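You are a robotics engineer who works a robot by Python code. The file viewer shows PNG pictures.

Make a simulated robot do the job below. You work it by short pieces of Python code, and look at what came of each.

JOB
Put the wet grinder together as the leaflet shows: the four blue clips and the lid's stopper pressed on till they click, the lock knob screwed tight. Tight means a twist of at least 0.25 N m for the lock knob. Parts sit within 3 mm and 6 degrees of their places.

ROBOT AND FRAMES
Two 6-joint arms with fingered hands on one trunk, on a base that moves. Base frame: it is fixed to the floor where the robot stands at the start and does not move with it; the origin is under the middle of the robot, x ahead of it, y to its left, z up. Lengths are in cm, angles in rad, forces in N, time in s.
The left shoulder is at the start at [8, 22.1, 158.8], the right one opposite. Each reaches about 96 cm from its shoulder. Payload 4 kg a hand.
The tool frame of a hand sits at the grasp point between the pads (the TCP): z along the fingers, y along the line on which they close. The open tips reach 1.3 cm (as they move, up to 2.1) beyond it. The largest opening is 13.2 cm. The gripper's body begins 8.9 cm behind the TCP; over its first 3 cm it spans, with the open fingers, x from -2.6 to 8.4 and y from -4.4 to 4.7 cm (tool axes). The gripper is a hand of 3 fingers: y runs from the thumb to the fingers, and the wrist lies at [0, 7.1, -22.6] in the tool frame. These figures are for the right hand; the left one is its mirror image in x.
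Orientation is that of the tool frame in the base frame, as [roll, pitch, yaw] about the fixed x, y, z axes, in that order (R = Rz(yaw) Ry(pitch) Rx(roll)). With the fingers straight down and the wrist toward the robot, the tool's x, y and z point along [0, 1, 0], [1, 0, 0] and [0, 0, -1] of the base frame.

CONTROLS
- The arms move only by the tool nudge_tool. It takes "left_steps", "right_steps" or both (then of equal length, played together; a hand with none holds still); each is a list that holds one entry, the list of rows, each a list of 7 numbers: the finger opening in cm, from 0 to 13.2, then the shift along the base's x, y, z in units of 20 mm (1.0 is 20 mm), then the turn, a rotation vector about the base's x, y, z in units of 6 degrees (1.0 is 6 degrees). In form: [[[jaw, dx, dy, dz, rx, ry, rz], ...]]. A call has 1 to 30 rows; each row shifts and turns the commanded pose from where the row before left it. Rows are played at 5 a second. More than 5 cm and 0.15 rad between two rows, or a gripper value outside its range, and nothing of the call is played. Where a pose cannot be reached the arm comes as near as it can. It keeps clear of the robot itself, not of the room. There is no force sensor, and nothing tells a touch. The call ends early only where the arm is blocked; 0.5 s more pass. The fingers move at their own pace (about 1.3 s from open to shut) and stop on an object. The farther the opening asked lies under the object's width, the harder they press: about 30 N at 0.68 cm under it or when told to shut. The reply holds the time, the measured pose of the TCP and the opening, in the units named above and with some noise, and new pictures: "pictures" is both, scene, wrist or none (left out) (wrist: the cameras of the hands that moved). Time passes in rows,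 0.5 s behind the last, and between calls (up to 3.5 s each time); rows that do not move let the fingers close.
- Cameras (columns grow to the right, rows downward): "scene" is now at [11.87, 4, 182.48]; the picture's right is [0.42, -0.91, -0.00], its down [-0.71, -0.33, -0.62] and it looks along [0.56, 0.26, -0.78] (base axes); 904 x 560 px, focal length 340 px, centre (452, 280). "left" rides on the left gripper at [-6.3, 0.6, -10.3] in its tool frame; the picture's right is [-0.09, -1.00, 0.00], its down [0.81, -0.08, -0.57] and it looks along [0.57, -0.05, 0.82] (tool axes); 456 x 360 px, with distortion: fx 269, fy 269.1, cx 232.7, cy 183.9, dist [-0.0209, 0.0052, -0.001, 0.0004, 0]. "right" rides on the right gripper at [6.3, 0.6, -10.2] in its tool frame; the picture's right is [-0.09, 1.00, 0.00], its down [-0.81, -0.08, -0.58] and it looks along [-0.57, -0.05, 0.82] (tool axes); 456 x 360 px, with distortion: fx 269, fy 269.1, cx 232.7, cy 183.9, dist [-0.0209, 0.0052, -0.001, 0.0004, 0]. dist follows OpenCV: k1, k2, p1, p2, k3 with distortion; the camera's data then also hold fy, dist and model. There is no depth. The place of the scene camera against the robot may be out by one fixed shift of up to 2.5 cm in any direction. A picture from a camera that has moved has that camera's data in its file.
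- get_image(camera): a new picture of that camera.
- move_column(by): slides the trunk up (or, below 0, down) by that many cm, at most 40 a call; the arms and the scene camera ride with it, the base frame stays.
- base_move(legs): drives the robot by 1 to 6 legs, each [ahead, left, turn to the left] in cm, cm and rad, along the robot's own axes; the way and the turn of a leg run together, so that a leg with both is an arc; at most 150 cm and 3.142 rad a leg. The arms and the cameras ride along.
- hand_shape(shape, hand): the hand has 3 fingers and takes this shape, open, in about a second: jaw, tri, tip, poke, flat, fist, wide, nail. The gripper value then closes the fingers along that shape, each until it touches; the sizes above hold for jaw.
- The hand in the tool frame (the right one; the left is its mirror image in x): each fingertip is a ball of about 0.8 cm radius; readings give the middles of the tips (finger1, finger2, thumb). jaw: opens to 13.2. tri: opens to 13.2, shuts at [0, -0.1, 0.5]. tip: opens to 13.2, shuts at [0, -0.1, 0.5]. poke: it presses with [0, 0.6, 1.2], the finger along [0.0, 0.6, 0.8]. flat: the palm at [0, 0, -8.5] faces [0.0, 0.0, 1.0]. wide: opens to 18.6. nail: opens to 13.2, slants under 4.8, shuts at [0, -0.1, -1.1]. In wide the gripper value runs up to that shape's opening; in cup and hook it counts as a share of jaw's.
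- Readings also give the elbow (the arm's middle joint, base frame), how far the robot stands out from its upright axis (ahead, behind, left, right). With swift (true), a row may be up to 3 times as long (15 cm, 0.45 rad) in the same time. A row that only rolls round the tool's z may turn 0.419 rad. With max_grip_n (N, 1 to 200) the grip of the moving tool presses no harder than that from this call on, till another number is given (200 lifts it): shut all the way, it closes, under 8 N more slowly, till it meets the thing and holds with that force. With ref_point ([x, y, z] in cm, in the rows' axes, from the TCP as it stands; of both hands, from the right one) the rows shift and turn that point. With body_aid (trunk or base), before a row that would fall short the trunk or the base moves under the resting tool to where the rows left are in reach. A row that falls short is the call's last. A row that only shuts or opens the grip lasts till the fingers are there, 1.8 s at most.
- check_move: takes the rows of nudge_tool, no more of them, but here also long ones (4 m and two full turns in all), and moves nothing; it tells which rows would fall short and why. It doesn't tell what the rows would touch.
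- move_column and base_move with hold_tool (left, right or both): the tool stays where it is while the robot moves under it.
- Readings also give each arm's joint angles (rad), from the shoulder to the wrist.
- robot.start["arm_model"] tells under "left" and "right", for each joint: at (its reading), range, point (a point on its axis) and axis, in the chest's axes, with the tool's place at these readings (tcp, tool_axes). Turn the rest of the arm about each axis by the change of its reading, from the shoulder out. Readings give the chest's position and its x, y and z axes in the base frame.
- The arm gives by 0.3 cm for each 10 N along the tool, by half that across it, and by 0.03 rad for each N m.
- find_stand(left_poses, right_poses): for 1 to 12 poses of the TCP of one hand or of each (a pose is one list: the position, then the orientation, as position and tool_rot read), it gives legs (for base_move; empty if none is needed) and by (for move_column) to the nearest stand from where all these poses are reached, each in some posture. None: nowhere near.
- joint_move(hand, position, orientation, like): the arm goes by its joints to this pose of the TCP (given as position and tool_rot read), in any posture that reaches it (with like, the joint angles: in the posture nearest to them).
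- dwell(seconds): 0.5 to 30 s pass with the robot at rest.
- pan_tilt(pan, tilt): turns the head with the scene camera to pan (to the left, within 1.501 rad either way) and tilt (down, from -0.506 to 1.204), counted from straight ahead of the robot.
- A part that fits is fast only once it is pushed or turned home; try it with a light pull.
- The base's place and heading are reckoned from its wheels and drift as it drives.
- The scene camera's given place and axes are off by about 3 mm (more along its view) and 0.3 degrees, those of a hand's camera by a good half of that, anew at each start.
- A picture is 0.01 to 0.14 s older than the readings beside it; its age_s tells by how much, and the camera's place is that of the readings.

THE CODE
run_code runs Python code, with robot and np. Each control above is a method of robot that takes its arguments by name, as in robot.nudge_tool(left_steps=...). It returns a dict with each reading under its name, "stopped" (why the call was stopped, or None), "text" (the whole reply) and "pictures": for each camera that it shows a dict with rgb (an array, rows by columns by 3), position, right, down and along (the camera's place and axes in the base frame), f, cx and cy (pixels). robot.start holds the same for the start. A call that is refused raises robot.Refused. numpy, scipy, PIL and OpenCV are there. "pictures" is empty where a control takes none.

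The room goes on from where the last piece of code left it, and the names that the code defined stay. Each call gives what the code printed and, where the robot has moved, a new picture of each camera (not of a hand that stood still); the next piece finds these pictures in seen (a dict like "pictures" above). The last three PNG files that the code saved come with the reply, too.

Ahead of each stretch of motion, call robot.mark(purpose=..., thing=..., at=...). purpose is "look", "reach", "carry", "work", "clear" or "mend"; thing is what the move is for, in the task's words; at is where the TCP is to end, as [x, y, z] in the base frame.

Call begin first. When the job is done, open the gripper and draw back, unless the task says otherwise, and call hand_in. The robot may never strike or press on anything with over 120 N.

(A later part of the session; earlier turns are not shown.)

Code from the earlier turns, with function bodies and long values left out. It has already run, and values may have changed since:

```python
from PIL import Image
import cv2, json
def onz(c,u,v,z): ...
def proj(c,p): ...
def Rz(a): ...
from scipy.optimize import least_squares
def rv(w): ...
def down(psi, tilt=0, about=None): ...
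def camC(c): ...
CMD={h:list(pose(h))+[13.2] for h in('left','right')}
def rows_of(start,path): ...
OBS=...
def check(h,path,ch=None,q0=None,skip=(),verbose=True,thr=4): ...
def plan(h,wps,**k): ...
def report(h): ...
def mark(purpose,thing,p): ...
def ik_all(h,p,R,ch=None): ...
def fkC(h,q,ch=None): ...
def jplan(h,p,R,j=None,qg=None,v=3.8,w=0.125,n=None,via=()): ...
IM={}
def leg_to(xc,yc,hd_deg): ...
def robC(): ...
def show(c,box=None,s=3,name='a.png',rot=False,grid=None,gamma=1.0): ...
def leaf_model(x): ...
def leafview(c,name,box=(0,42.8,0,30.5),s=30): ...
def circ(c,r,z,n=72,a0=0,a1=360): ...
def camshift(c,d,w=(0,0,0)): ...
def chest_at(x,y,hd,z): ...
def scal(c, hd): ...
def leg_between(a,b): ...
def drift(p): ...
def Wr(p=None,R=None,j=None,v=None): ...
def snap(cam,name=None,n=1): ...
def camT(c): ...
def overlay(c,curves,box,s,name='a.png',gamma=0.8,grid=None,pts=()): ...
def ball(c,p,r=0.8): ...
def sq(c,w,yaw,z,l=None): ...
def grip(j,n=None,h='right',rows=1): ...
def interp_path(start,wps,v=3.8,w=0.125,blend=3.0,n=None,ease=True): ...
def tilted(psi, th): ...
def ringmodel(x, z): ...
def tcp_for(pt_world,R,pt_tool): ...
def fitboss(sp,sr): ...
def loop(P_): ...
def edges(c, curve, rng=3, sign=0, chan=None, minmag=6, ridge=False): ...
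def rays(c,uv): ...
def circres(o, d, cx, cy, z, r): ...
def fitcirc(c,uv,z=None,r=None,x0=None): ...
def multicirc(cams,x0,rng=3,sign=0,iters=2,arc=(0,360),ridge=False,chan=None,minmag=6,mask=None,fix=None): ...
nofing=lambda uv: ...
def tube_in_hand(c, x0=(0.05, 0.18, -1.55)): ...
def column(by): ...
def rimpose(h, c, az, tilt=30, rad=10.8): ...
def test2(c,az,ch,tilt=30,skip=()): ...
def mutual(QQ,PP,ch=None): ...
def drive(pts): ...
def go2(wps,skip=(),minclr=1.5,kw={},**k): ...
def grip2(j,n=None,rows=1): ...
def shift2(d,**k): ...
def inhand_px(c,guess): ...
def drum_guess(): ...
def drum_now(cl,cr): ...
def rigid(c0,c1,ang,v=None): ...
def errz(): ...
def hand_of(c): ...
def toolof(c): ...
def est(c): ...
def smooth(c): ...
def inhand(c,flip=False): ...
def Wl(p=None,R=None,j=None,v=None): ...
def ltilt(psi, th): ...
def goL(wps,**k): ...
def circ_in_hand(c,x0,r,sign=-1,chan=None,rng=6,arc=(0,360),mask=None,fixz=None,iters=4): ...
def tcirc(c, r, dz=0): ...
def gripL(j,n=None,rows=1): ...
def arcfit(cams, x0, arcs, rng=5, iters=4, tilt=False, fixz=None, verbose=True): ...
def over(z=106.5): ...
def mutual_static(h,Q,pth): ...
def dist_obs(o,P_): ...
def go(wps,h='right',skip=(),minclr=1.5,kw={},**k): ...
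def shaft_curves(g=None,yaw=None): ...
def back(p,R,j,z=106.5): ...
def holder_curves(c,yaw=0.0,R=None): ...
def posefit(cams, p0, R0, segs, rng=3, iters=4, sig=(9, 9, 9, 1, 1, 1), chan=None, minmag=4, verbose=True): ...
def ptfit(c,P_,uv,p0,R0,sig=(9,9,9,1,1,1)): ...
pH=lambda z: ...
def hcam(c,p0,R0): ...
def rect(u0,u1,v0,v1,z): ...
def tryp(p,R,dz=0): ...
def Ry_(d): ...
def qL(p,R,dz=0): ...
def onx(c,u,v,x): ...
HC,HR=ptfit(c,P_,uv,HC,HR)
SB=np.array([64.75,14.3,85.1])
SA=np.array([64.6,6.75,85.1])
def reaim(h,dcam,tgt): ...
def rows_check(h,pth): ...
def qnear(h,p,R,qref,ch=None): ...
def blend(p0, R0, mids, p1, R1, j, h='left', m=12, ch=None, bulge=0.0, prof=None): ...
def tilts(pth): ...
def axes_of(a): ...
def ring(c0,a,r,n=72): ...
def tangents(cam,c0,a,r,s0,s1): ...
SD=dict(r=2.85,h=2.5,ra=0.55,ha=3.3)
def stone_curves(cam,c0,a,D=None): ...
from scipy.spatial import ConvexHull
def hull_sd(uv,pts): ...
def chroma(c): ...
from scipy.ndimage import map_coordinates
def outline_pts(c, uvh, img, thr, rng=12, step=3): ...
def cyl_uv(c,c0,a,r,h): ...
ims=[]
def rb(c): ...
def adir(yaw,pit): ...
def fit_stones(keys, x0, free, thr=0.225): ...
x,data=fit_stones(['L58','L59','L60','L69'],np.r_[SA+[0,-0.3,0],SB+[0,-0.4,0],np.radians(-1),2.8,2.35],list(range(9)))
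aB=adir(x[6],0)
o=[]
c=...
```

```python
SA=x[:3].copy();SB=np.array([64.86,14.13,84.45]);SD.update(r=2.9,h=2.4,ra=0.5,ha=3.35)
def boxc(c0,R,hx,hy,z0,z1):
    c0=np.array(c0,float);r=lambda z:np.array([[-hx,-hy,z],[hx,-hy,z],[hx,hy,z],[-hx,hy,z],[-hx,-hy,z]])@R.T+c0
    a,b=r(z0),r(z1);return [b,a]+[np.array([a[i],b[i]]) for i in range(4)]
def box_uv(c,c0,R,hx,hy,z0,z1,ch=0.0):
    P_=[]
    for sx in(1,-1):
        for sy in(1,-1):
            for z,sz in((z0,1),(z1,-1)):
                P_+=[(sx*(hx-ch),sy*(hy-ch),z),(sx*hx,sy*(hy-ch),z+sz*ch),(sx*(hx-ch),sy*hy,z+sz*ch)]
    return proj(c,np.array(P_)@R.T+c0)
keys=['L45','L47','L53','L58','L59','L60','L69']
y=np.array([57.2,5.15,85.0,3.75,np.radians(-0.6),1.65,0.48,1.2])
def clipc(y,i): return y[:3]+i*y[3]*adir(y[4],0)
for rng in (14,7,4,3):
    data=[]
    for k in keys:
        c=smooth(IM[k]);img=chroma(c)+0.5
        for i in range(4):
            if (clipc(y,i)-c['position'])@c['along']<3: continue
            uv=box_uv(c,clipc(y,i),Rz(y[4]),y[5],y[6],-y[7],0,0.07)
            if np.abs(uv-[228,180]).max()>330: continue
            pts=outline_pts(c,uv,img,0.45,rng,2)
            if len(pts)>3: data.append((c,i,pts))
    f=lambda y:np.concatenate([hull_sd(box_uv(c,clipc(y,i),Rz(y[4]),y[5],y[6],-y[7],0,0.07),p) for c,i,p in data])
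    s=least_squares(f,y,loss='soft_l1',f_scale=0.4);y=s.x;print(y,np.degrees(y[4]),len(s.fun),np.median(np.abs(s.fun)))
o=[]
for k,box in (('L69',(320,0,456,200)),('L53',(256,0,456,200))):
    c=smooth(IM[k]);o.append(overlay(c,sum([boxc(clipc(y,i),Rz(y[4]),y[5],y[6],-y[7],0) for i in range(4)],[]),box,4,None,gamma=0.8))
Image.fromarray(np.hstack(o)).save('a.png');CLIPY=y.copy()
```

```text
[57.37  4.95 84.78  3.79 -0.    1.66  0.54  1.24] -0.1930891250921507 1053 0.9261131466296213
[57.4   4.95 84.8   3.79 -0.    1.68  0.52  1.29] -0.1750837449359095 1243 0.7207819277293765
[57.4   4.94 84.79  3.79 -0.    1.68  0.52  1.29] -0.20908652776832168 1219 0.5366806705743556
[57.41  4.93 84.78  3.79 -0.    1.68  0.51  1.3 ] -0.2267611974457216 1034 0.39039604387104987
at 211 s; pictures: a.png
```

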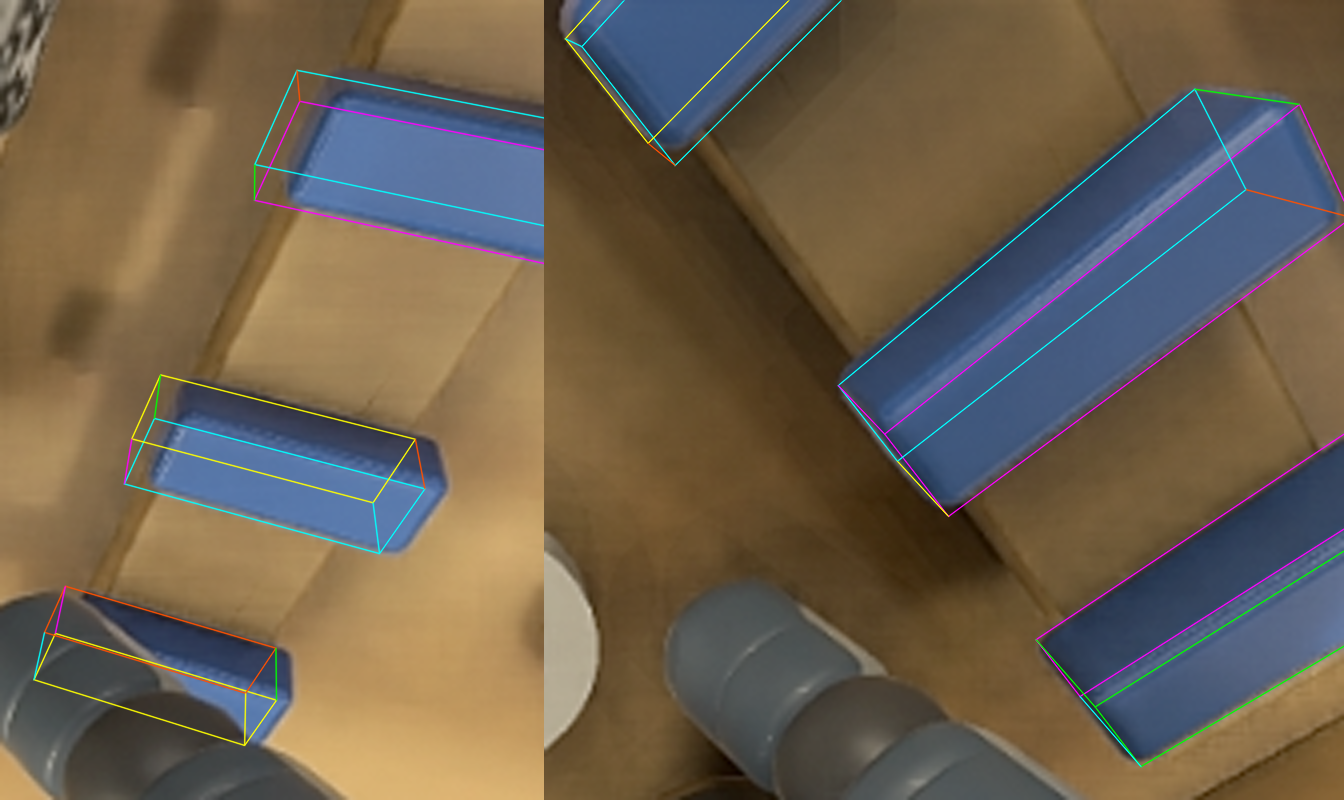

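```python
def hand_pts(j):
    # centres and radii of balls along the fingers of the left hand, in the tool frame
    J=[0,1,5.07,8.2,13.2];I=lambda v:np.interp(j,J,v)
    tip=(j/2+0.8,0.48);dip=(I([2.7,3.15,4.72,5.72,7.4]),I([-0.8,-0.92,-1.35,-1.55,-1.75]));pip=(I([4.5,4.7,5.31,5.67,6.2]),I([-3.7,-3.9,-4.68,-4.87,-4.9]));mcp=(3.0,-9.0)
    out=[]
    for x,s,nm in((1.2,1,'f+'),(-1.2,1,'f-'),(0,-1,'th')):
        for a,b,r,n in((tip,dip,0.82,7),(dip,pip,0.95,8),(pip,mcp,1.2,8)):
            for t in np.linspace(0,1,n): out.append((nm,np.array([x,s*(a[0]+(b[0]-a[0])*t),a[1]+(b[1]-a[1])*t]),r))
    for x in np.linspace(-8.2,-4.6,5):
        for yy in(-1.5,0.6,2.7): out.append(('cam',np.array([x,yy,-9.1+(-x-8.2)*0.7]),0.2))
    for yy in (-2,0,2): out.append(('palm',np.array([0,yy,-11.4]),2.6))
    return [o[0] for o in out],np.array([o[1] for o in out]),np.array([o[2] for o in out])
def d_box(P_,c0,R,h): q=np.abs((P_-c0)@R)-h;return np.linalg.norm(np.maximum(q,0),axis=1)+np.minimum(q.max(1),0)
def d_cyl(P_,c0,a,r,h):
    s=(P_-c0)@a;q=np.c_[np.linalg.norm(P_-c0-s[:,None]*a,axis=1)-r,np.abs(s)-h];return np.linalg.norm(np.maximum(q,0),axis=1)+np.minimum(q.max(1),0)
def fine(pth,things,off=(0,0,0)):
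    res={}
    for i,(p,R,j) in enumerate(pth):
        nm,Pt,r=hand_pts(j);Pw=Pt@R.T+p+off
        for k,f in things.items():
            d=f(Pw)-r;m=d.argmin()
            if d[m]<res.get(k,(9,))[0]: res[k]=(round(float(d[m]),2),nm[m],i)
    print(res);return res
def fit_one(c,c0,a,free=(0,1,2),thr=0.225,img=None,keep=None):
    x=np.r_[c0,0.,0.];a0,e1,e2=axes_of(a);img=chroma(c) if img is None else img;free=list(free)
    ax=lambda x:(a0+x[3]*e1+x[4]*e2)/np.linalg.norm(a0+x[3]*e1+x[4]*e2)
    for rng in (7,4,3):
        pts=outline_pts(c,cyl_uv(c,x[:3],ax(x),SD['r'],SD['h']),img,thr,rng,2)
        if keep: pts=pts[keep(pts)]
        def f(v):
            z=x.copy();z[free]=v;return hull_sd(cyl_uv(c,z[:3],ax(z),SD['r'],SD['h']),pts)+0.4
        s=least_squares(f,x[free],loss='soft_l1',f_scale=0.4);x[free]=s.x
    print('stone',x[:3],ax(x),len(pts),np.median(np.abs(s.fun)));return x[:3],ax(x)
c=smooth(IM['L69'])
sb,ab=fit_one(c,SB,adir(-0.01,0),(0,1,2,3))
pe,Re=est(IM['L69']);err=pe-CMD['left'][0];print('err',err)
RsB=Ry_(-8)@ltilt(-0.6,12)
pB=tcp_for(sb+[0.05,0.05,0],RsB,(0,0.0,0.5))-err
wl=[Wl(pB+[-0.35,-0.35,2.2],Ry_(-12)@ltilt(-0.6,12),None,1.5),Wl(pB,RsB,None,1.0)]
pth=plan('left',wl);check('left',pth,skip=('stoneB','stoneA','clips'))
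th={'stone':lambda P_:d_cyl(P_,sb,ab,2.9,2.4)}
for i in(2,3): th['clip%d'%i]=lambda P_,i=i:d_box(P_,clipc(CLIPY,i)+[-0.25,0,-0.65],np.eye(3),[1.68,0.51,0.65])
th['rail']=lambda P_:d_box(P_,np.array([57.15,11,82.5]),np.eye(3),[1.4,8,1.0])
fine(pth,th,err)
```

```text
stone [64.88 14.2  84.4 ] [0.01 1.   0.  ] 119 0.453959520267199
err [ 0.32 -0.12  0.03]
left rows 8 ikerr 0.00@0 margins [0.84 1.35 0.97 2.47 0.09 2.58] maxdq 0.11 qend [ 1.    0.41  1.01 -0.39 -1.87 -0.35] {'counter': (2.1, 'tip', 7)}
{'stone': (0.53, 'th', 7), 'clip2': (0.33, 'th', 7), 'clip3': (1.15, 'th', 7), 'rail': (1.07, 'th', 7)}
at 211 s; pictures: none, as the robot has not moved
```

```python
r=goL(wl,skip=('stoneB','stoneA','clips'))
cl=snap('left','L70',3);c=smooth(cl)
overlay(c,stone_curves(c,sb,ab),None,2.4,'a.png',gamma=0.8,grid=40)
p,R=est(cl);print(R.T@(sb-p),R.T@ab)
```

```text
left rows 8 ikerr 0.00@0 margins [0.84 1.35 0.97 2.47 0.09 2.58] maxdq 0.11 qend [ 1.    0.41  1.01 -0.39 -1.87 -0.35] {'counter': (2.1, 'tip', 7)}
left at [64.89 14.28 84.88] err [0.35 0.01 0.03] rot [-0.11  0.12 -0.06] jaw 6.95 t 213.1
[-0.18  0.02  0.51] [ 0.98 -0.    0.21]
at 213 s; pictures: scene, left, a.png
```

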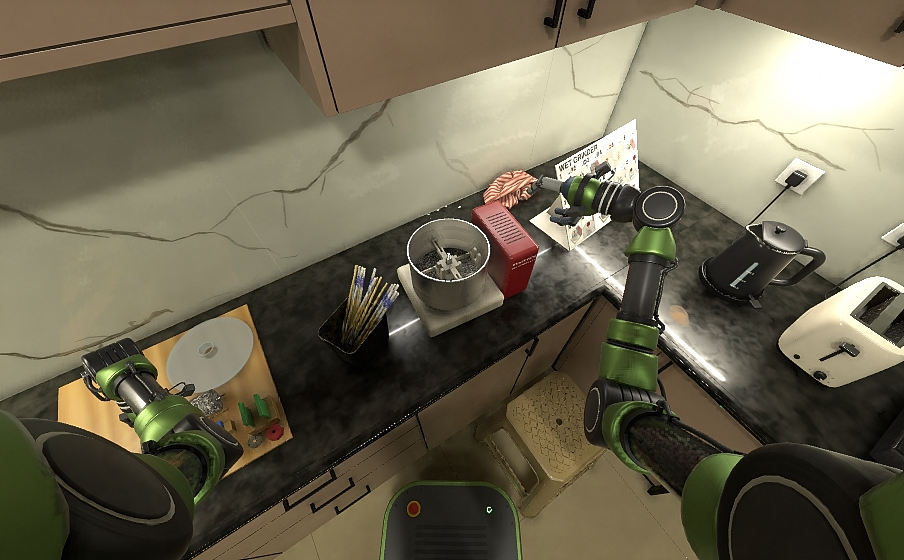

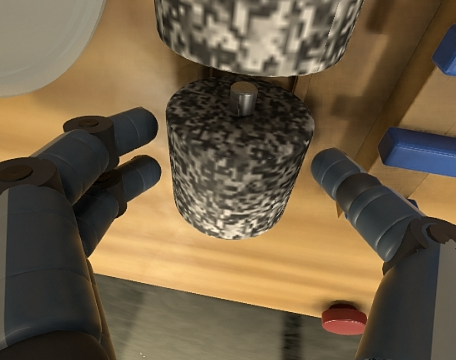

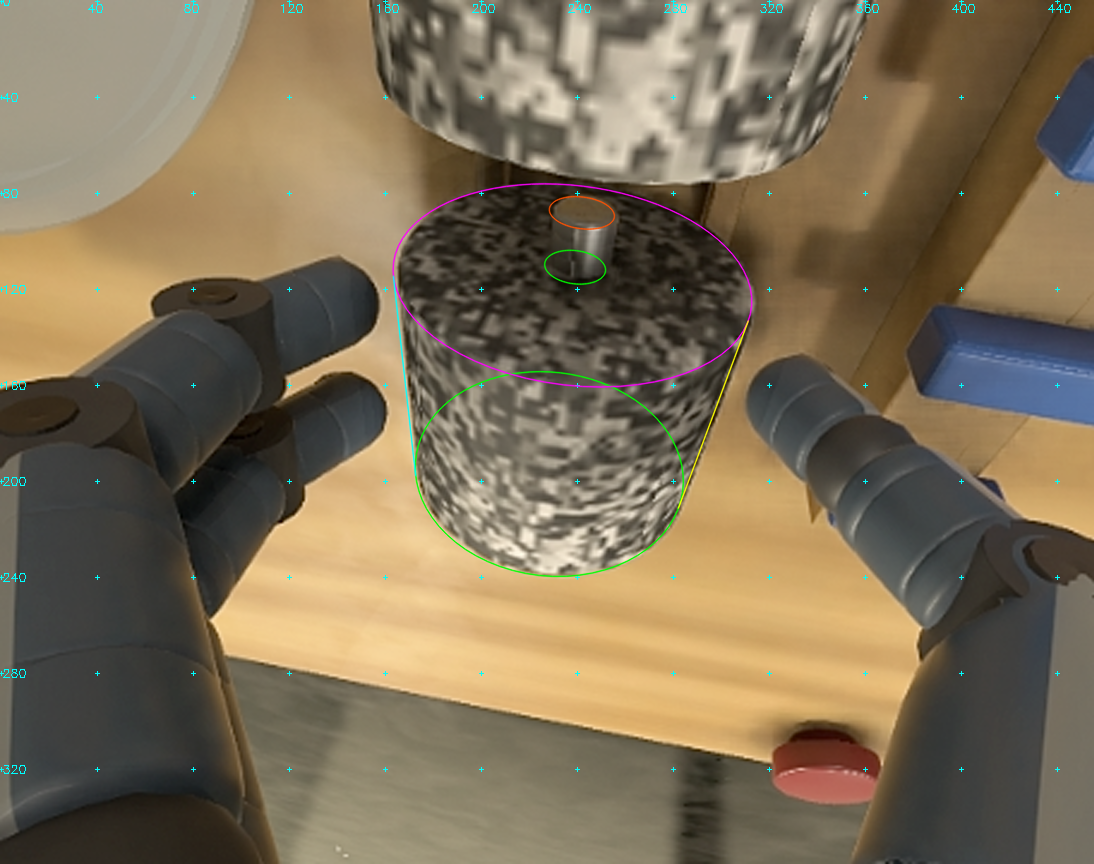

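```python
gripL(0,25)
cl=snap('left','L71',3);c=smooth(cl)
overlay(c,stone_curves(c,sb,ab),(100,40,400,280),3.6,'a.png',gamma=0.8,grid=40)
report('left')
```

```text
grip 5.26 [[-1.14, 3.46, 0.5], [1.18, 3.43, 0.54], [0.04, -3.44, 0.31]] None t 214.4
left at [64.77 14.26 84.93] err [ 0.23 -0.01  0.08] rot [-0.22  0.17  0.01] jaw 5.26 t 214.4
at 214 s; pictures: scene, left, a.png
```

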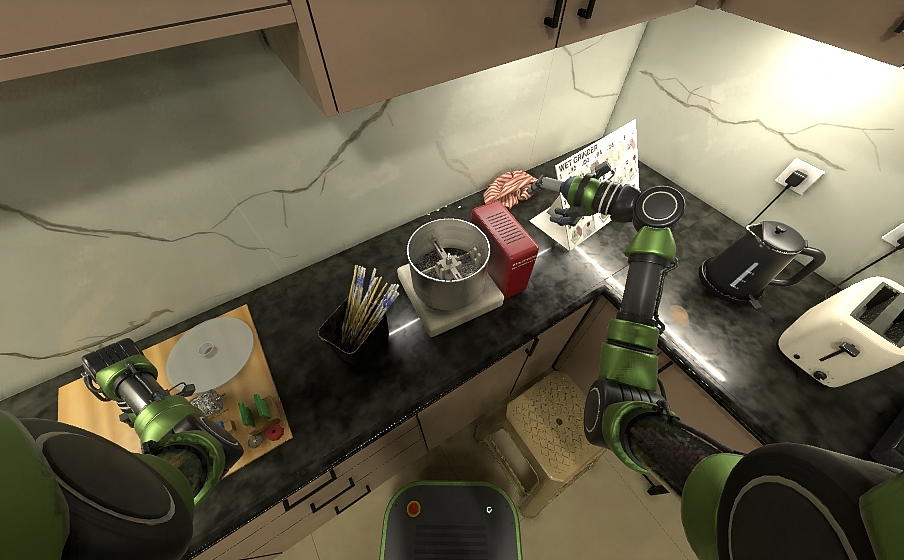

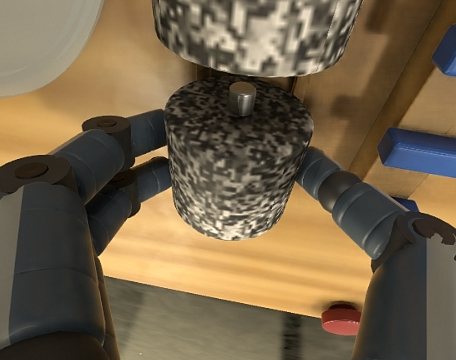

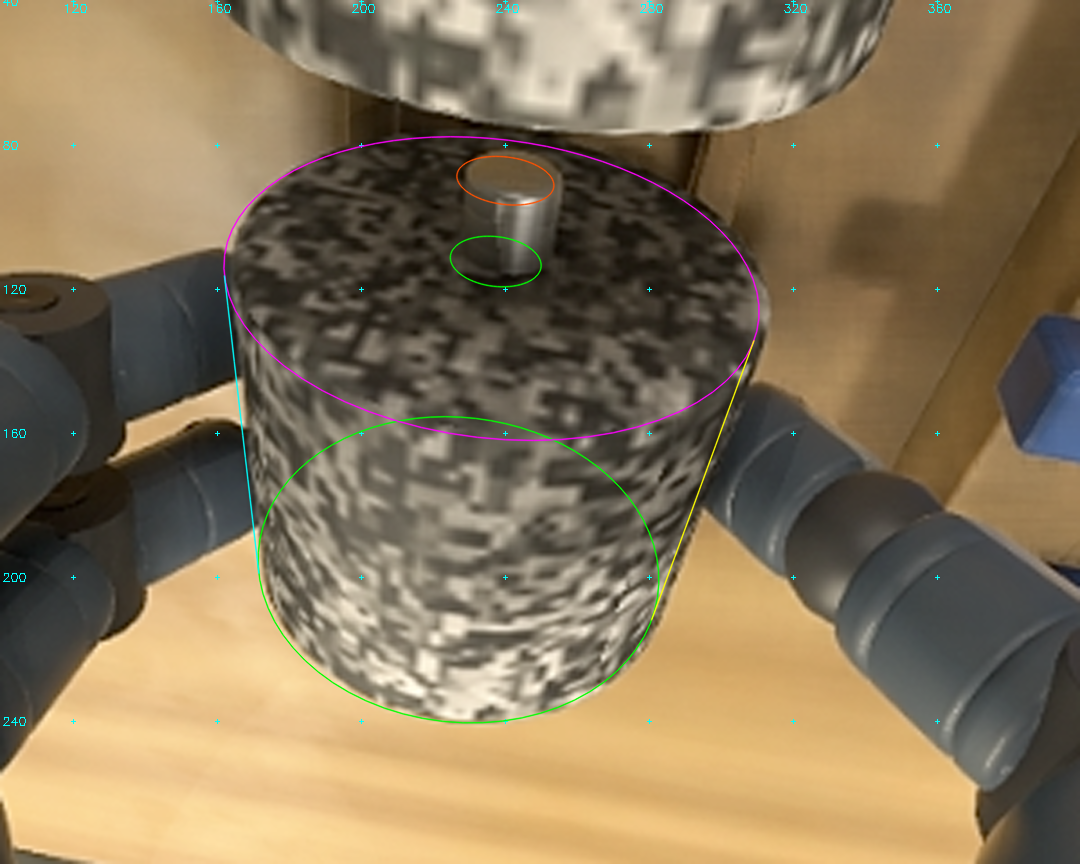

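```python
tgtR=HC-5.87*HR[:,0];tgtR[2]=92.9
mark('carry','roller stone',tgtR+[0,0,0.5])
c0=CMD['left'][0].copy()
wl=[Wl(c0+[0,0.05,1.5],Ry_(-11)@ltilt(-0.6,12),None,1.0),Wl(c0+[0.3,0.1,6.5],Ry_(-22)@ltilt(-0.6,12),None,2.0)]
r=goL(wl,skip=('stoneB','stoneA','clips'))
cl=snap('left','L72',3);ci=inhand(cl)
sh,ah=fit_one(ci,np.array([-0.18,0,0.51]),np.array([0.98,0,0.21]),(0,1,2,3,4))
overlay(ci,stone_curves(ci,sh,ah),(100,40,400,280),3.6,'a.png',gamma=0.8,grid=20)
```

```text
left rows 7 ikerr 0.00@6 margins [0.82 1.39 0.99 2.48 0.11 2.58] maxdq 0.13 qend [ 1.05  0.23  1.46 -0.31 -1.9  -0.42] {'counter': (2.8, 'tip', 0)}
left at [65.17 14.41 91.51] err [0.33 0.04 0.16] rot [-0.06  0.13  0.03] jaw 5.25 t 216.2
stone [-0.14  0.    0.51] [0.97 0.   0.22] 150 0.41170745502987816
at 216 s; pictures: scene, left, a.png
```

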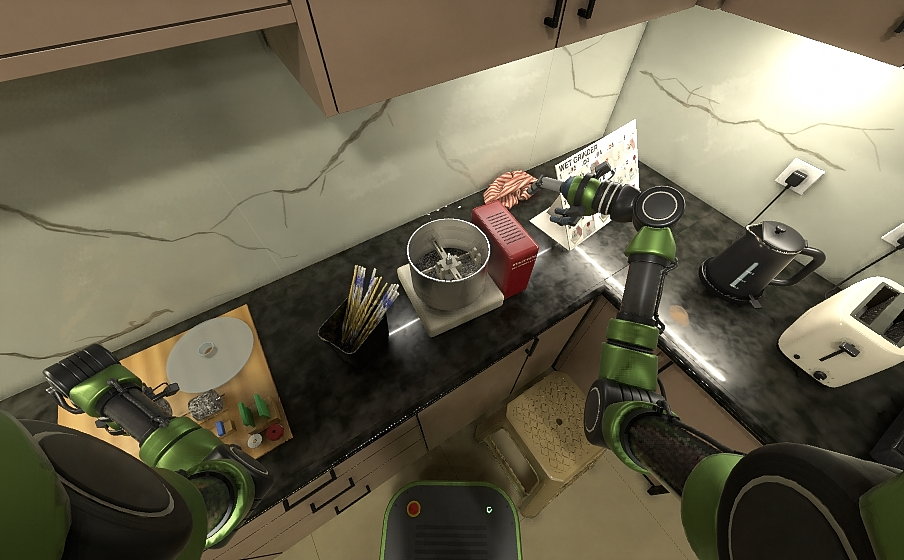

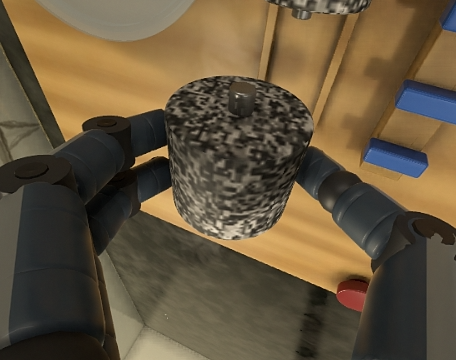

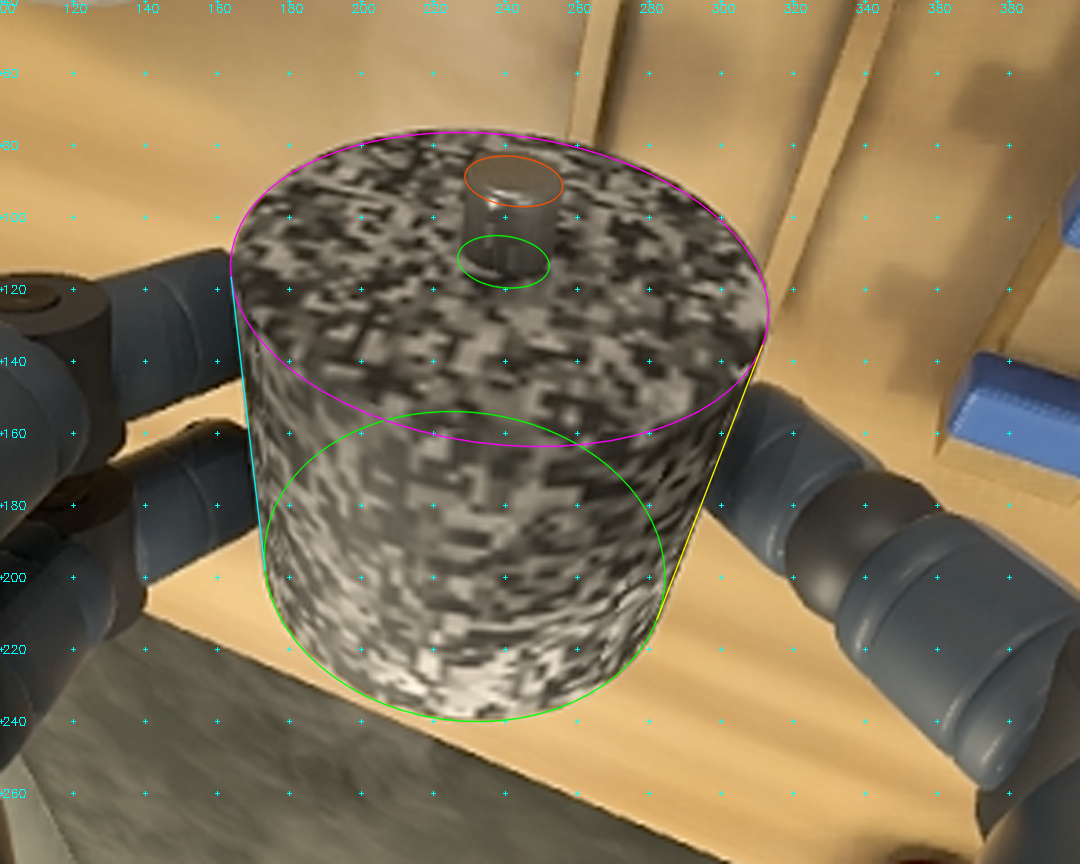

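```python
del OBS['stoneB']
def stoneR(ah,psi,roll=0):
    # hand turned so that the stone's axle lies level, square to the azimuth psi
    R=down(psi);a=R@ah;t=R[:,0];ax=np.cross(a,t);R=rv(ax/np.linalg.norm(ax)*np.arcsin(np.linalg.norm(ax)))@R
    return rv(t*np.radians(roll))@R
def with_load(pth,pt,r,skip=()):
    Pw=np.array([p+R@pt for p,R,j in pth]);print('load',{n:round(float((dist_obs(o,Pw)-r).min()),1) for n,o in OBS.items() if n not in skip and (dist_obs(o,Pw)-r).min()<5})
RgR=stoneR(ah,173.7)
hovR=tcp_for(np.r_[tgtR[:2],99.8],RgR,sh)-[0.2,0,0.1]
c0=CMD['left'][0].copy();topR=hovR+[0,1.5,7.5]
for pw,b in((1,-0.2),(0.7,-0.2),(0.7,-0.35)):
    wl=blend(c0,CMD['left'][1],[(65,3,102),(64,-20,110),(62,-55,110)],topR,RgR,0,bulge=b,prof=lambda t:t**pw)+[Wl(hovR+[0,0,3.5],RgR,0,2.0),Wl(hovR,RgR,0,1.5)]
    pth=plan('left',wl,v=3.3,w=0.11);Q,e,w=check('left',pth);print(tilts(pth),mutual_static('left',Q,pth));with_load(pth,sh,3.8)
rows_check('left',pth[::2]+[pth[-1]])
pf=tcp_for(tgtR,RgR,sh);print(pf,tryp(pf,RgR))
```

```text
left rows 38 ikerr 0.00@31 margins [0.83 1.08 0.29 2.39 0.1  0.82] maxdq 0.15 qend [-0.41  0.74  0.87 -0.47 -1.04 -2.05] {'gdrum': (3.0, 'fing', 37)}
[26. 33. 39. 41. 42. 42. 40. 37. 32. 27. 17. 13. 13.] (np.float64(6.5), 'wrist', 'fing', 34)
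load {'cup': 3.2, 'motor': 2.1, 'shaft': 1.2, 'gdrum': 0.7, 'stoneA': 1.2, 'clips': 4.9}
left rows 38 ikerr 0.00@31 margins [0.82 1.08 0.29 2.39 0.11 0.82] maxdq 0.16 qend [-0.41  0.74  0.87 -0.47 -1.04 -2.05] {'gdrum': (3.0, 'fing', 37)}
[25. 30. 36. 39. 39. 40. 38. 35. 31. 26. 17. 13. 13.] (np.float64(6.5), 'wrist', 'fing', 34)
load {'cup': 3.2, 'motor': 2.1, 'shaft': 1.2, 'gdrum': 0.7, 'stoneA': 1.2, 'clips': 4.8}
left rows 38 ikerr 0.00@33 margins [0.82 1.14 0.33 2.39 0.1  0.82] maxdq 0.15 qend [-0.41  0.74  0.87 -0.47 -1.04 -2.05] {'gdrum': (3.0, 'fing', 37)}
[25. 29. 34. 35. 35. 36. 33. 30. 27. 24. 16. 13. 13.] (np.float64(6.5), 'wrist', 'fing', 34)
load {'cup': 3.2, 'motor': 2.1, 'shaft': 1.2, 'gdrum': 0.7, 'stoneA': 1.2, 'clips': 4.8}
every row is in reach
left fingertips at the last pose, as now bent (base frame): [[89.2, 0.9, 99.7], [90.9, -0.8, 100.2], [95.0, 4.9, 100.1]]
[ 61.3  -69.28  93.43] [([-0.4, 0.83, 0.51, -0.58, -0.8, -1.87], 0.47, 2)]
at 216 s; pictures: scene
```

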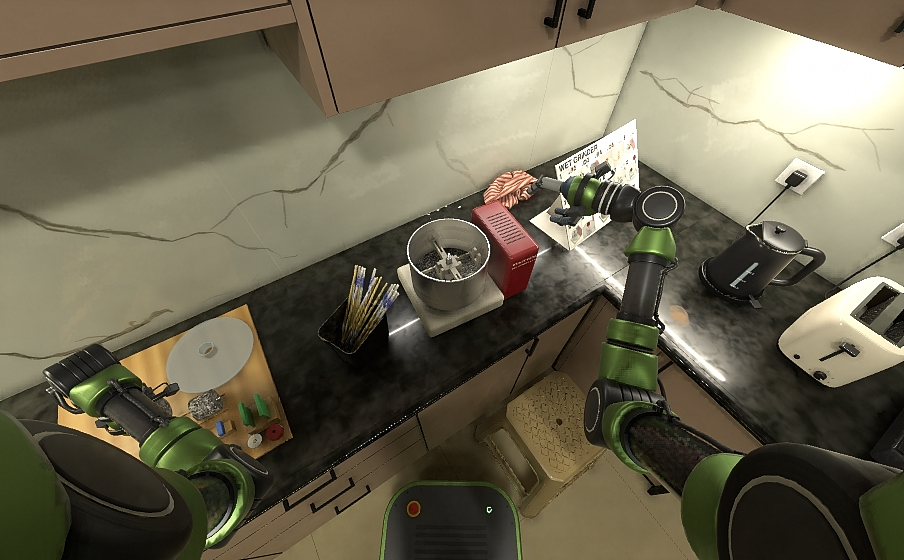

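```python
pth=plan('left',wl,n=30,v=3.6,w=0.125);rw=np.array(rows_of(CMD['left'],pth));print(np.linalg.norm(rw[:,1:4],axis=1).max()*2,np.radians(np.linalg.norm(rw[:,4:],axis=1).max()*6))
assert np.linalg.norm(rw[:,1:4],axis=1).max()*2<4.95 and np.radians(np.linalg.norm(rw[:,4:],axis=1).max()*6)<0.149
r=goL(wl,n=30,v=3.6,w=0.125)
cl=snap('left','L73',3);cr=snap('right','R73',3);c=smooth(cl);p,R=est(cl)
print(p+R@sh,R@ah)
overlay(c,holder_curves(HC,R=HR)+stone_curves(c,p+R@sh,R@ah),None,2.4,'a.png',gamma=0.7,grid=40)
show(cr,(130,90,330,280),5,'b.png',gamma=0.9)
```

```text
4.094350692460172 0.14237421588254587
left rows 30 ikerr 0.00@24 margins [0.83 1.14 0.34 2.39 0.1  0.83] maxdq 0.18 qend [-0.41  0.74  0.87 -0.47 -1.04 -2.05] {'gdrum': (3.0, 'fing', 29)}
left at [ 61.32 -69.49 100.32] err [ 0.22 -0.2   0.09] rot [ 0.16  0.07 -0.12] jaw 5.24 t 223.3
[ 61.36 -69.38  99.79] [-0.11 -0.99 -0.  ]
at 223 s; pictures: scene, left, a.png, b.png
```

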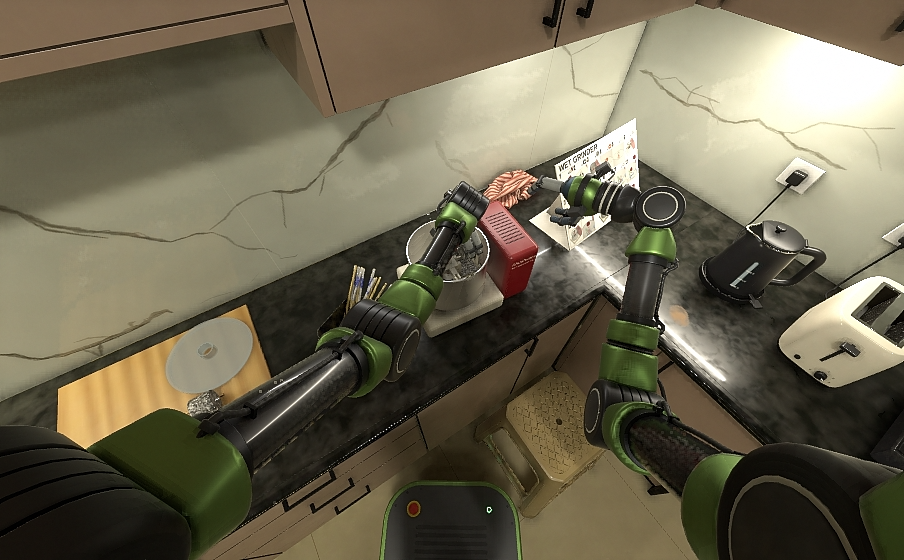

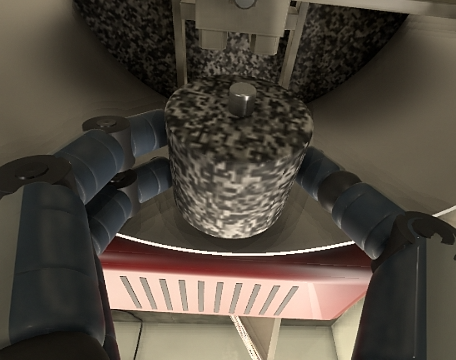

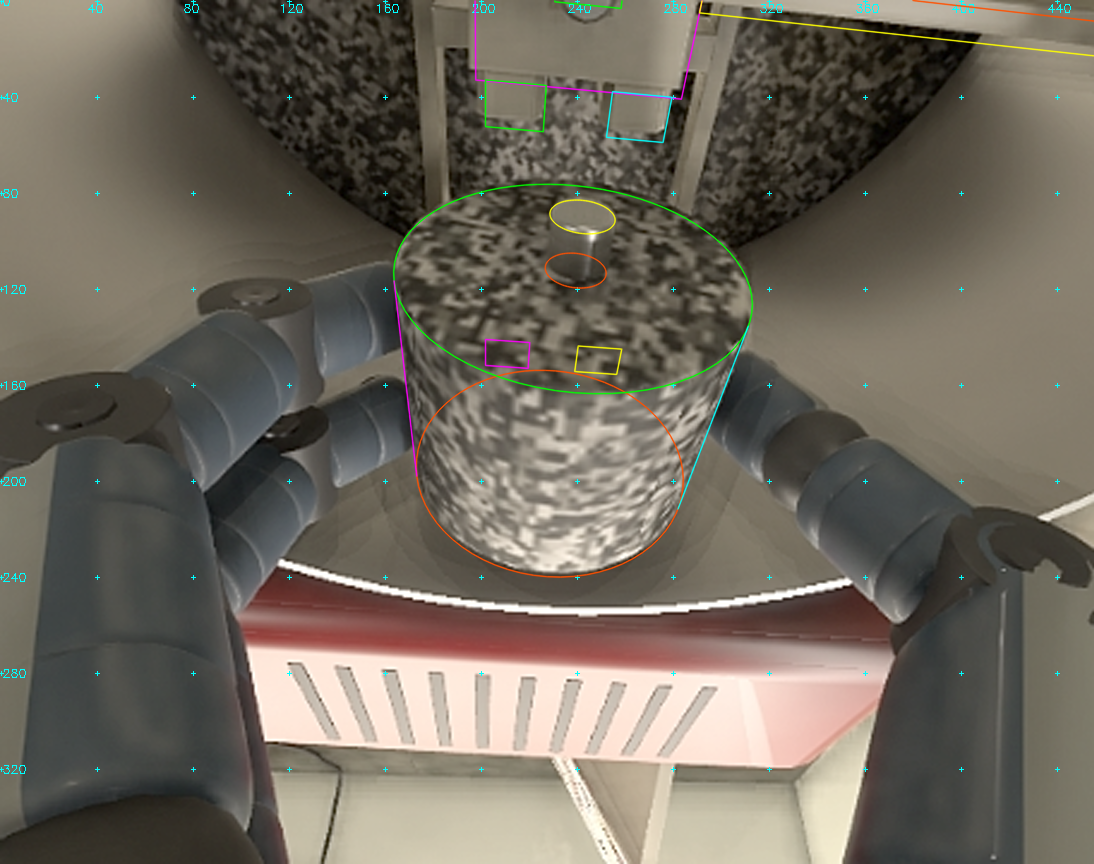

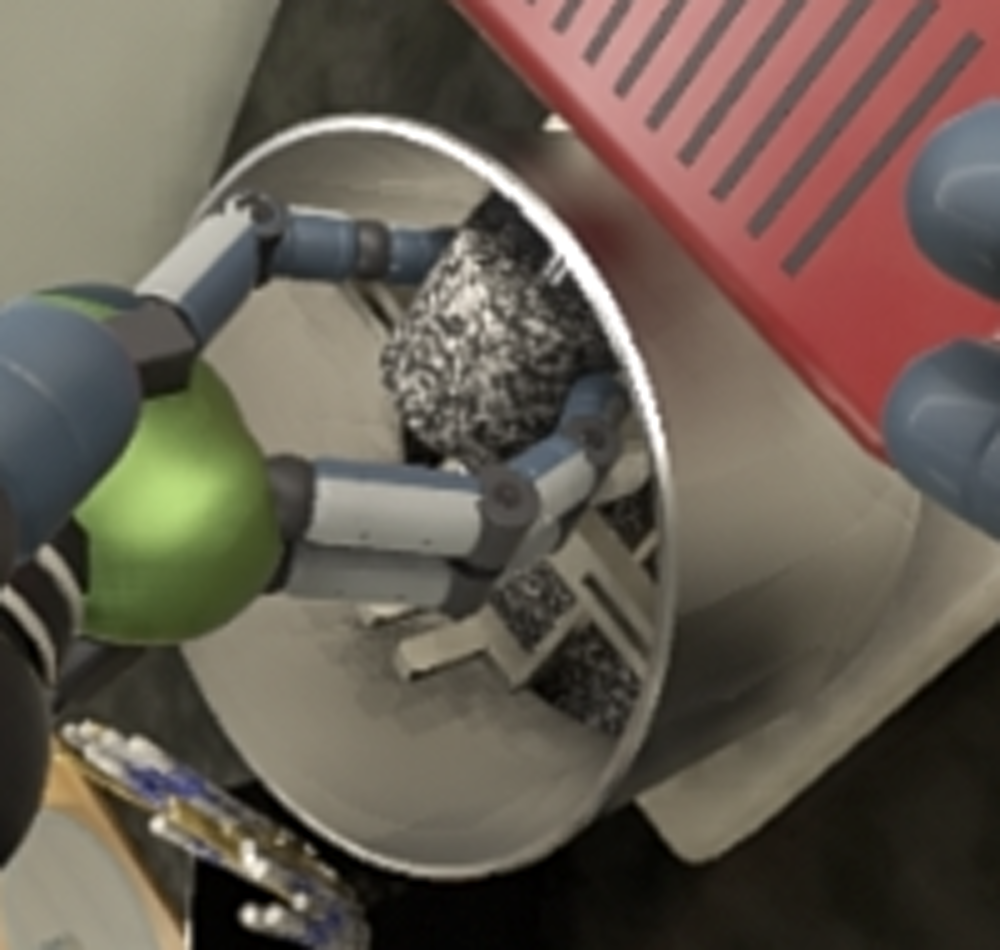

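```python
show(c,(160,0,320,110),7,'a.png',grid=10,gamma=0.7)
```

```text
at 223 s; pictures: a.png
```

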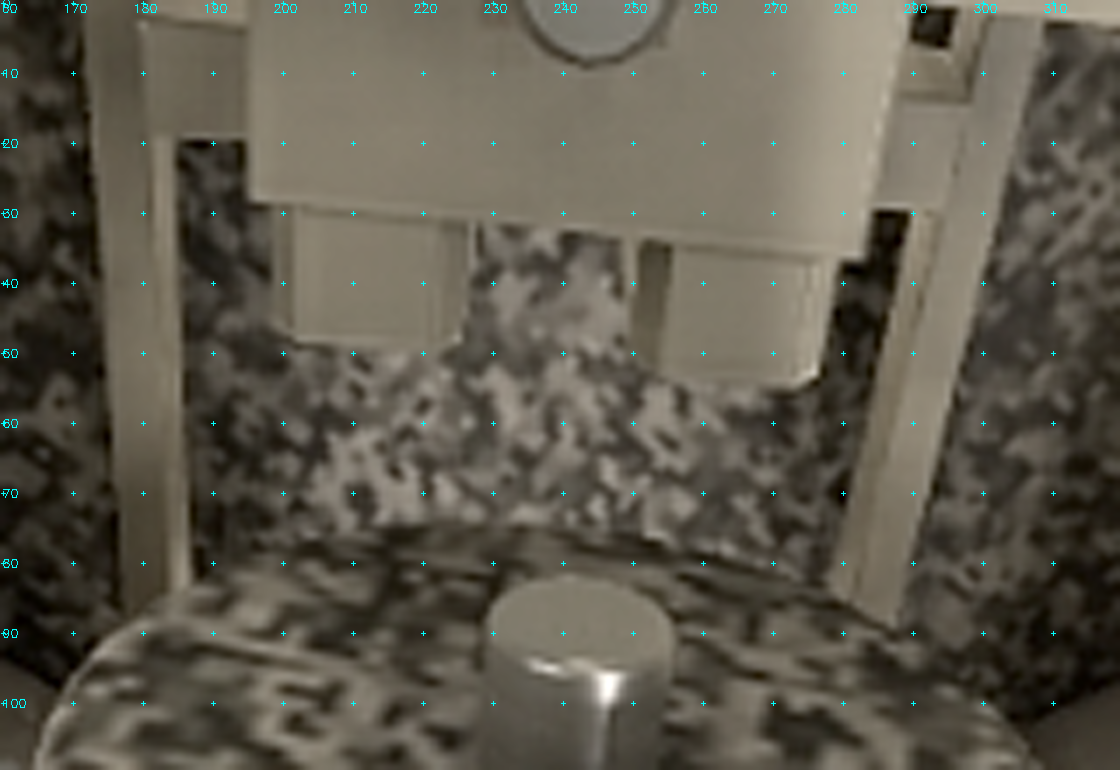

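```python
HR0=Rz(np.radians(83.9))
for z in (95.7,95.8,95.9):
    a=onz(c,195.3,28.3,z);b=onz(c,283,36.8,z);print(z,a,b,np.linalg.norm(a-b),np.degrees(np.arctan2(*(b-a)[1::-1])))
for pa,pb in(((172,10),(176.5,88)),((308,5),(288,88))):
    a=onz(c,*pa,91.55);b=onz(c,*pb,91.55);print(a,b,np.degrees(np.arctan2(*(a-b)[1::-1])))
segs=[((-2.25,1.98,0),(-0.9,1.98,0),0),((-2.25,-1.98,0),(-0.9,-1.98,0),0),((-2.25,-1.98,0),(-2.25,1.98,0),0),((-1.5,3.8,-4.2),(-6.5,3.8,-4.2),0),((-1.5,-3.8,-4.2),(-6.5,-3.8,-4.2),0),((-0.8,-4.5,0),(-0.8,-8,0),0)]
H73,R73=posefit([c],HC+[0,0.22,0.05],HR0,segs,rng=2,sig=(9,9,0.2,0.005,0.005,1))
overlay(c,holder_curves(H73,R=R73)+[rect(-9.45,9.45,-3.8,3.8,-4.2)@R73.T+H73],(160,0,420,110),4.5,'a.png',gamma=0.7)
print('stone in holder',R73.T@(p+R@sh-H73),R73.T@R@ah, np.degrees(np.arctan2(R73[1,0],R73[0,0])))
```

```text
95.7 [ 59.62 -65.27  95.7 ] [ 63.61 -65.68  95.7 ] 4.008970286481695 -5.952977741862782
95.8 [ 59.64 -65.24  95.8 ] [ 63.59 -65.65  95.8 ] 3.9787749915005532 -5.952977741862702
95.9 [ 59.65 -65.2   95.9 ] [ 63.58 -65.61  95.9 ] 3.9485796965194115 -5.952977741862621
[ 57.76 -65.6   91.55] [ 57.19 -70.35  91.55] 83.14707156899505
[ 65.4  -65.48  91.55] [ 64.93 -70.43  91.55] 84.48873232551222
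posefit [ 61.84 -63.21  95.76] turn [-0.02 -0.07 -0.05] n 120 med 0.09
stone in holder [-6.19 -0.19  4.03] [-1.    0.01 -0.  ] 83.85470701293595
at 223 s; pictures: a.png
```

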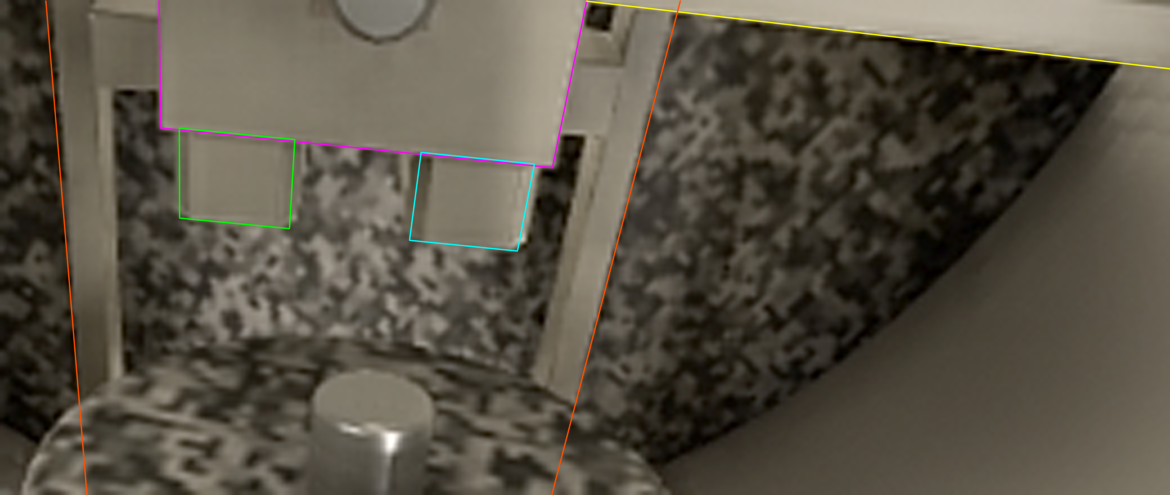

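```python
d=R73@np.array([0.30,0.19,0]);c0=CMD['left'][0].copy();Rn_=Rz(np.radians(0.35))@CMD['left'][1]
r=goL([Wl(c0+d+[0,0,-0.6],Rn_,None,0.5),Wl(c0+d+[0,0,-3.2],Rn_,None,0.9)],skip=('gdrum','shaft'))
def look_stone(name,Hg,segs,box):
    cl=snap('left',name,3);c=smooth(cl);p,R=est(cl)
    H,RH_=posefit([c],Hg,R73,segs,rng=3,sig=(9,9,0.1,0.003,0.003,0.01))
    overlay(c,holder_curves(H,R=RH_)+[rect(-9.45,9.45,-3.8,3.8,-4.2)@RH_.T+H]+stone_curves(c,p+R@sh,R@ah),box,5,'a.png',gamma=0.7)
    print('stone in holder',RH_.T@(p+R@sh-H),RH_.T@R@ah);return H,RH_
H74,R74=look_stone('L74',H73,segs[:3],(140,0,340,160))
```

```text
left rows 7 ikerr 0.00@6 margins [1.46 1.43 0.77 2.37 0.96 0.95] maxdq 0.03 qend [-0.41  0.73  0.8  -0.5  -0.97 -2.  ] {}
left at [ 61.22 -68.94  97.24] err [0.27 0.02 0.21] rot [ 0.39  0.05 -0.18] jaw 5.24 t 225.1
posefit [ 61.89 -63.08  95.76] turn [-0.    0.   -0.06] n 50 med 0.09
stone in holder [-5.77  0.09  0.88] [-1.   -0.   -0.01]
at 225 s; pictures: scene, left, a.png
```

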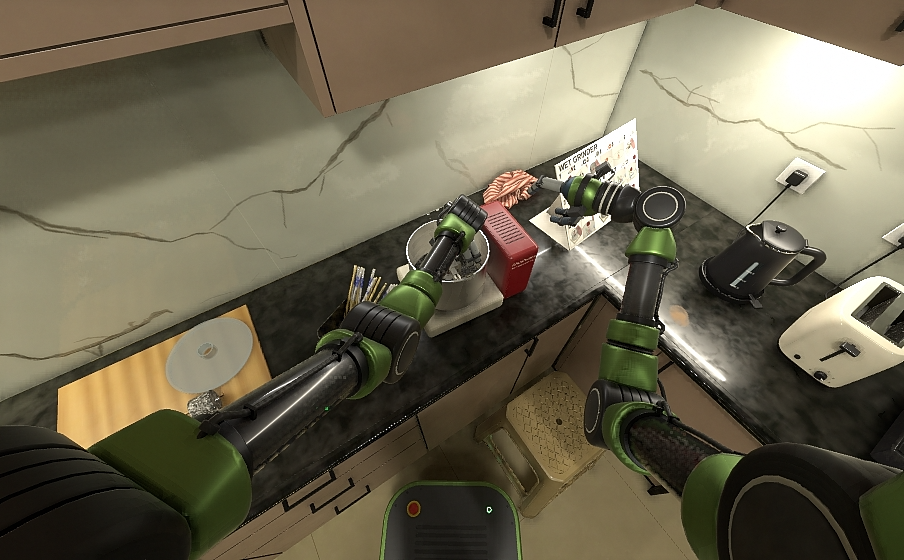

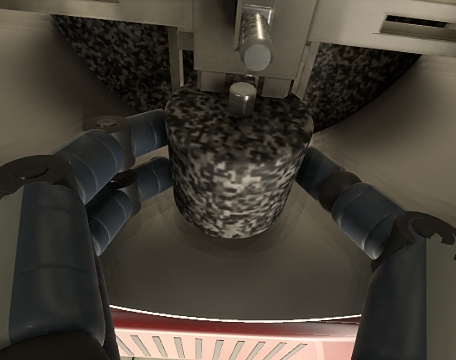

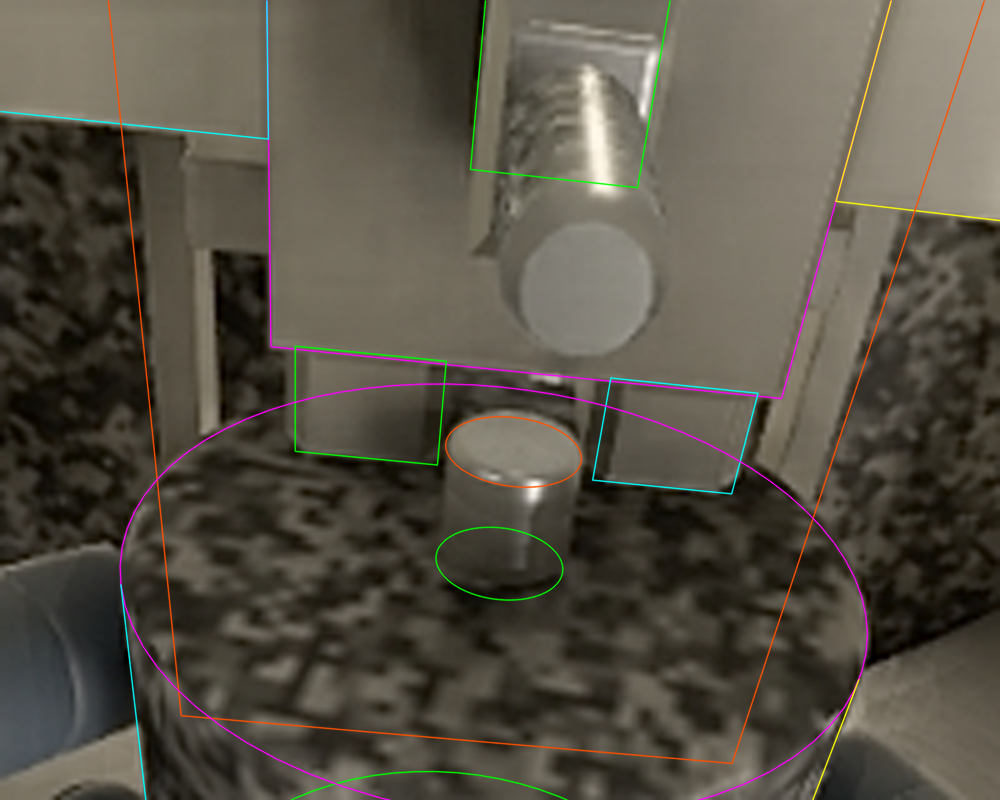

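```python
d=R73@np.array([-0.08,-0.07,0]);c0=CMD['left'][0].copy()
r=goL([Wl(c0+d+[0,0,-0.3],None,None,0.4),Wl(c0+d+[0,0,-3.2],None,None,0.55)],skip=('gdrum','shaft'))
H75,R75=look_stone('L75',H74,segs[:3],(140,20,340,200))
```

```text
left rows 9 ikerr 0.00@5 margins [1.46 1.39 0.59 2.31 1.04 1.01] maxdq 0.03 qend [-0.41  0.78  0.63 -0.55 -0.86 -1.91] {}
left at [ 61.29 -69.08  93.94] err [ 0.29 -0.03  0.11] rot [ 0.39  0.05 -0.07] jaw 5.24 t 227.4
posefit [ 61.83 -63.09  95.75] turn [-0.01  0.    0.12] n 52 med 0.19
code34:26: RuntimeWarning: invalid value encountered in cast
  cv2.polylines(o,[np.round(uv*16).astype(np.int32)],False,cols[i%5],1,cv2.LINE_AA,4)
stone in holder [-5.92 -0.05 -2.31] [-1.    0.   -0.01]
at 227 s; pictures: scene, left, a.png
```

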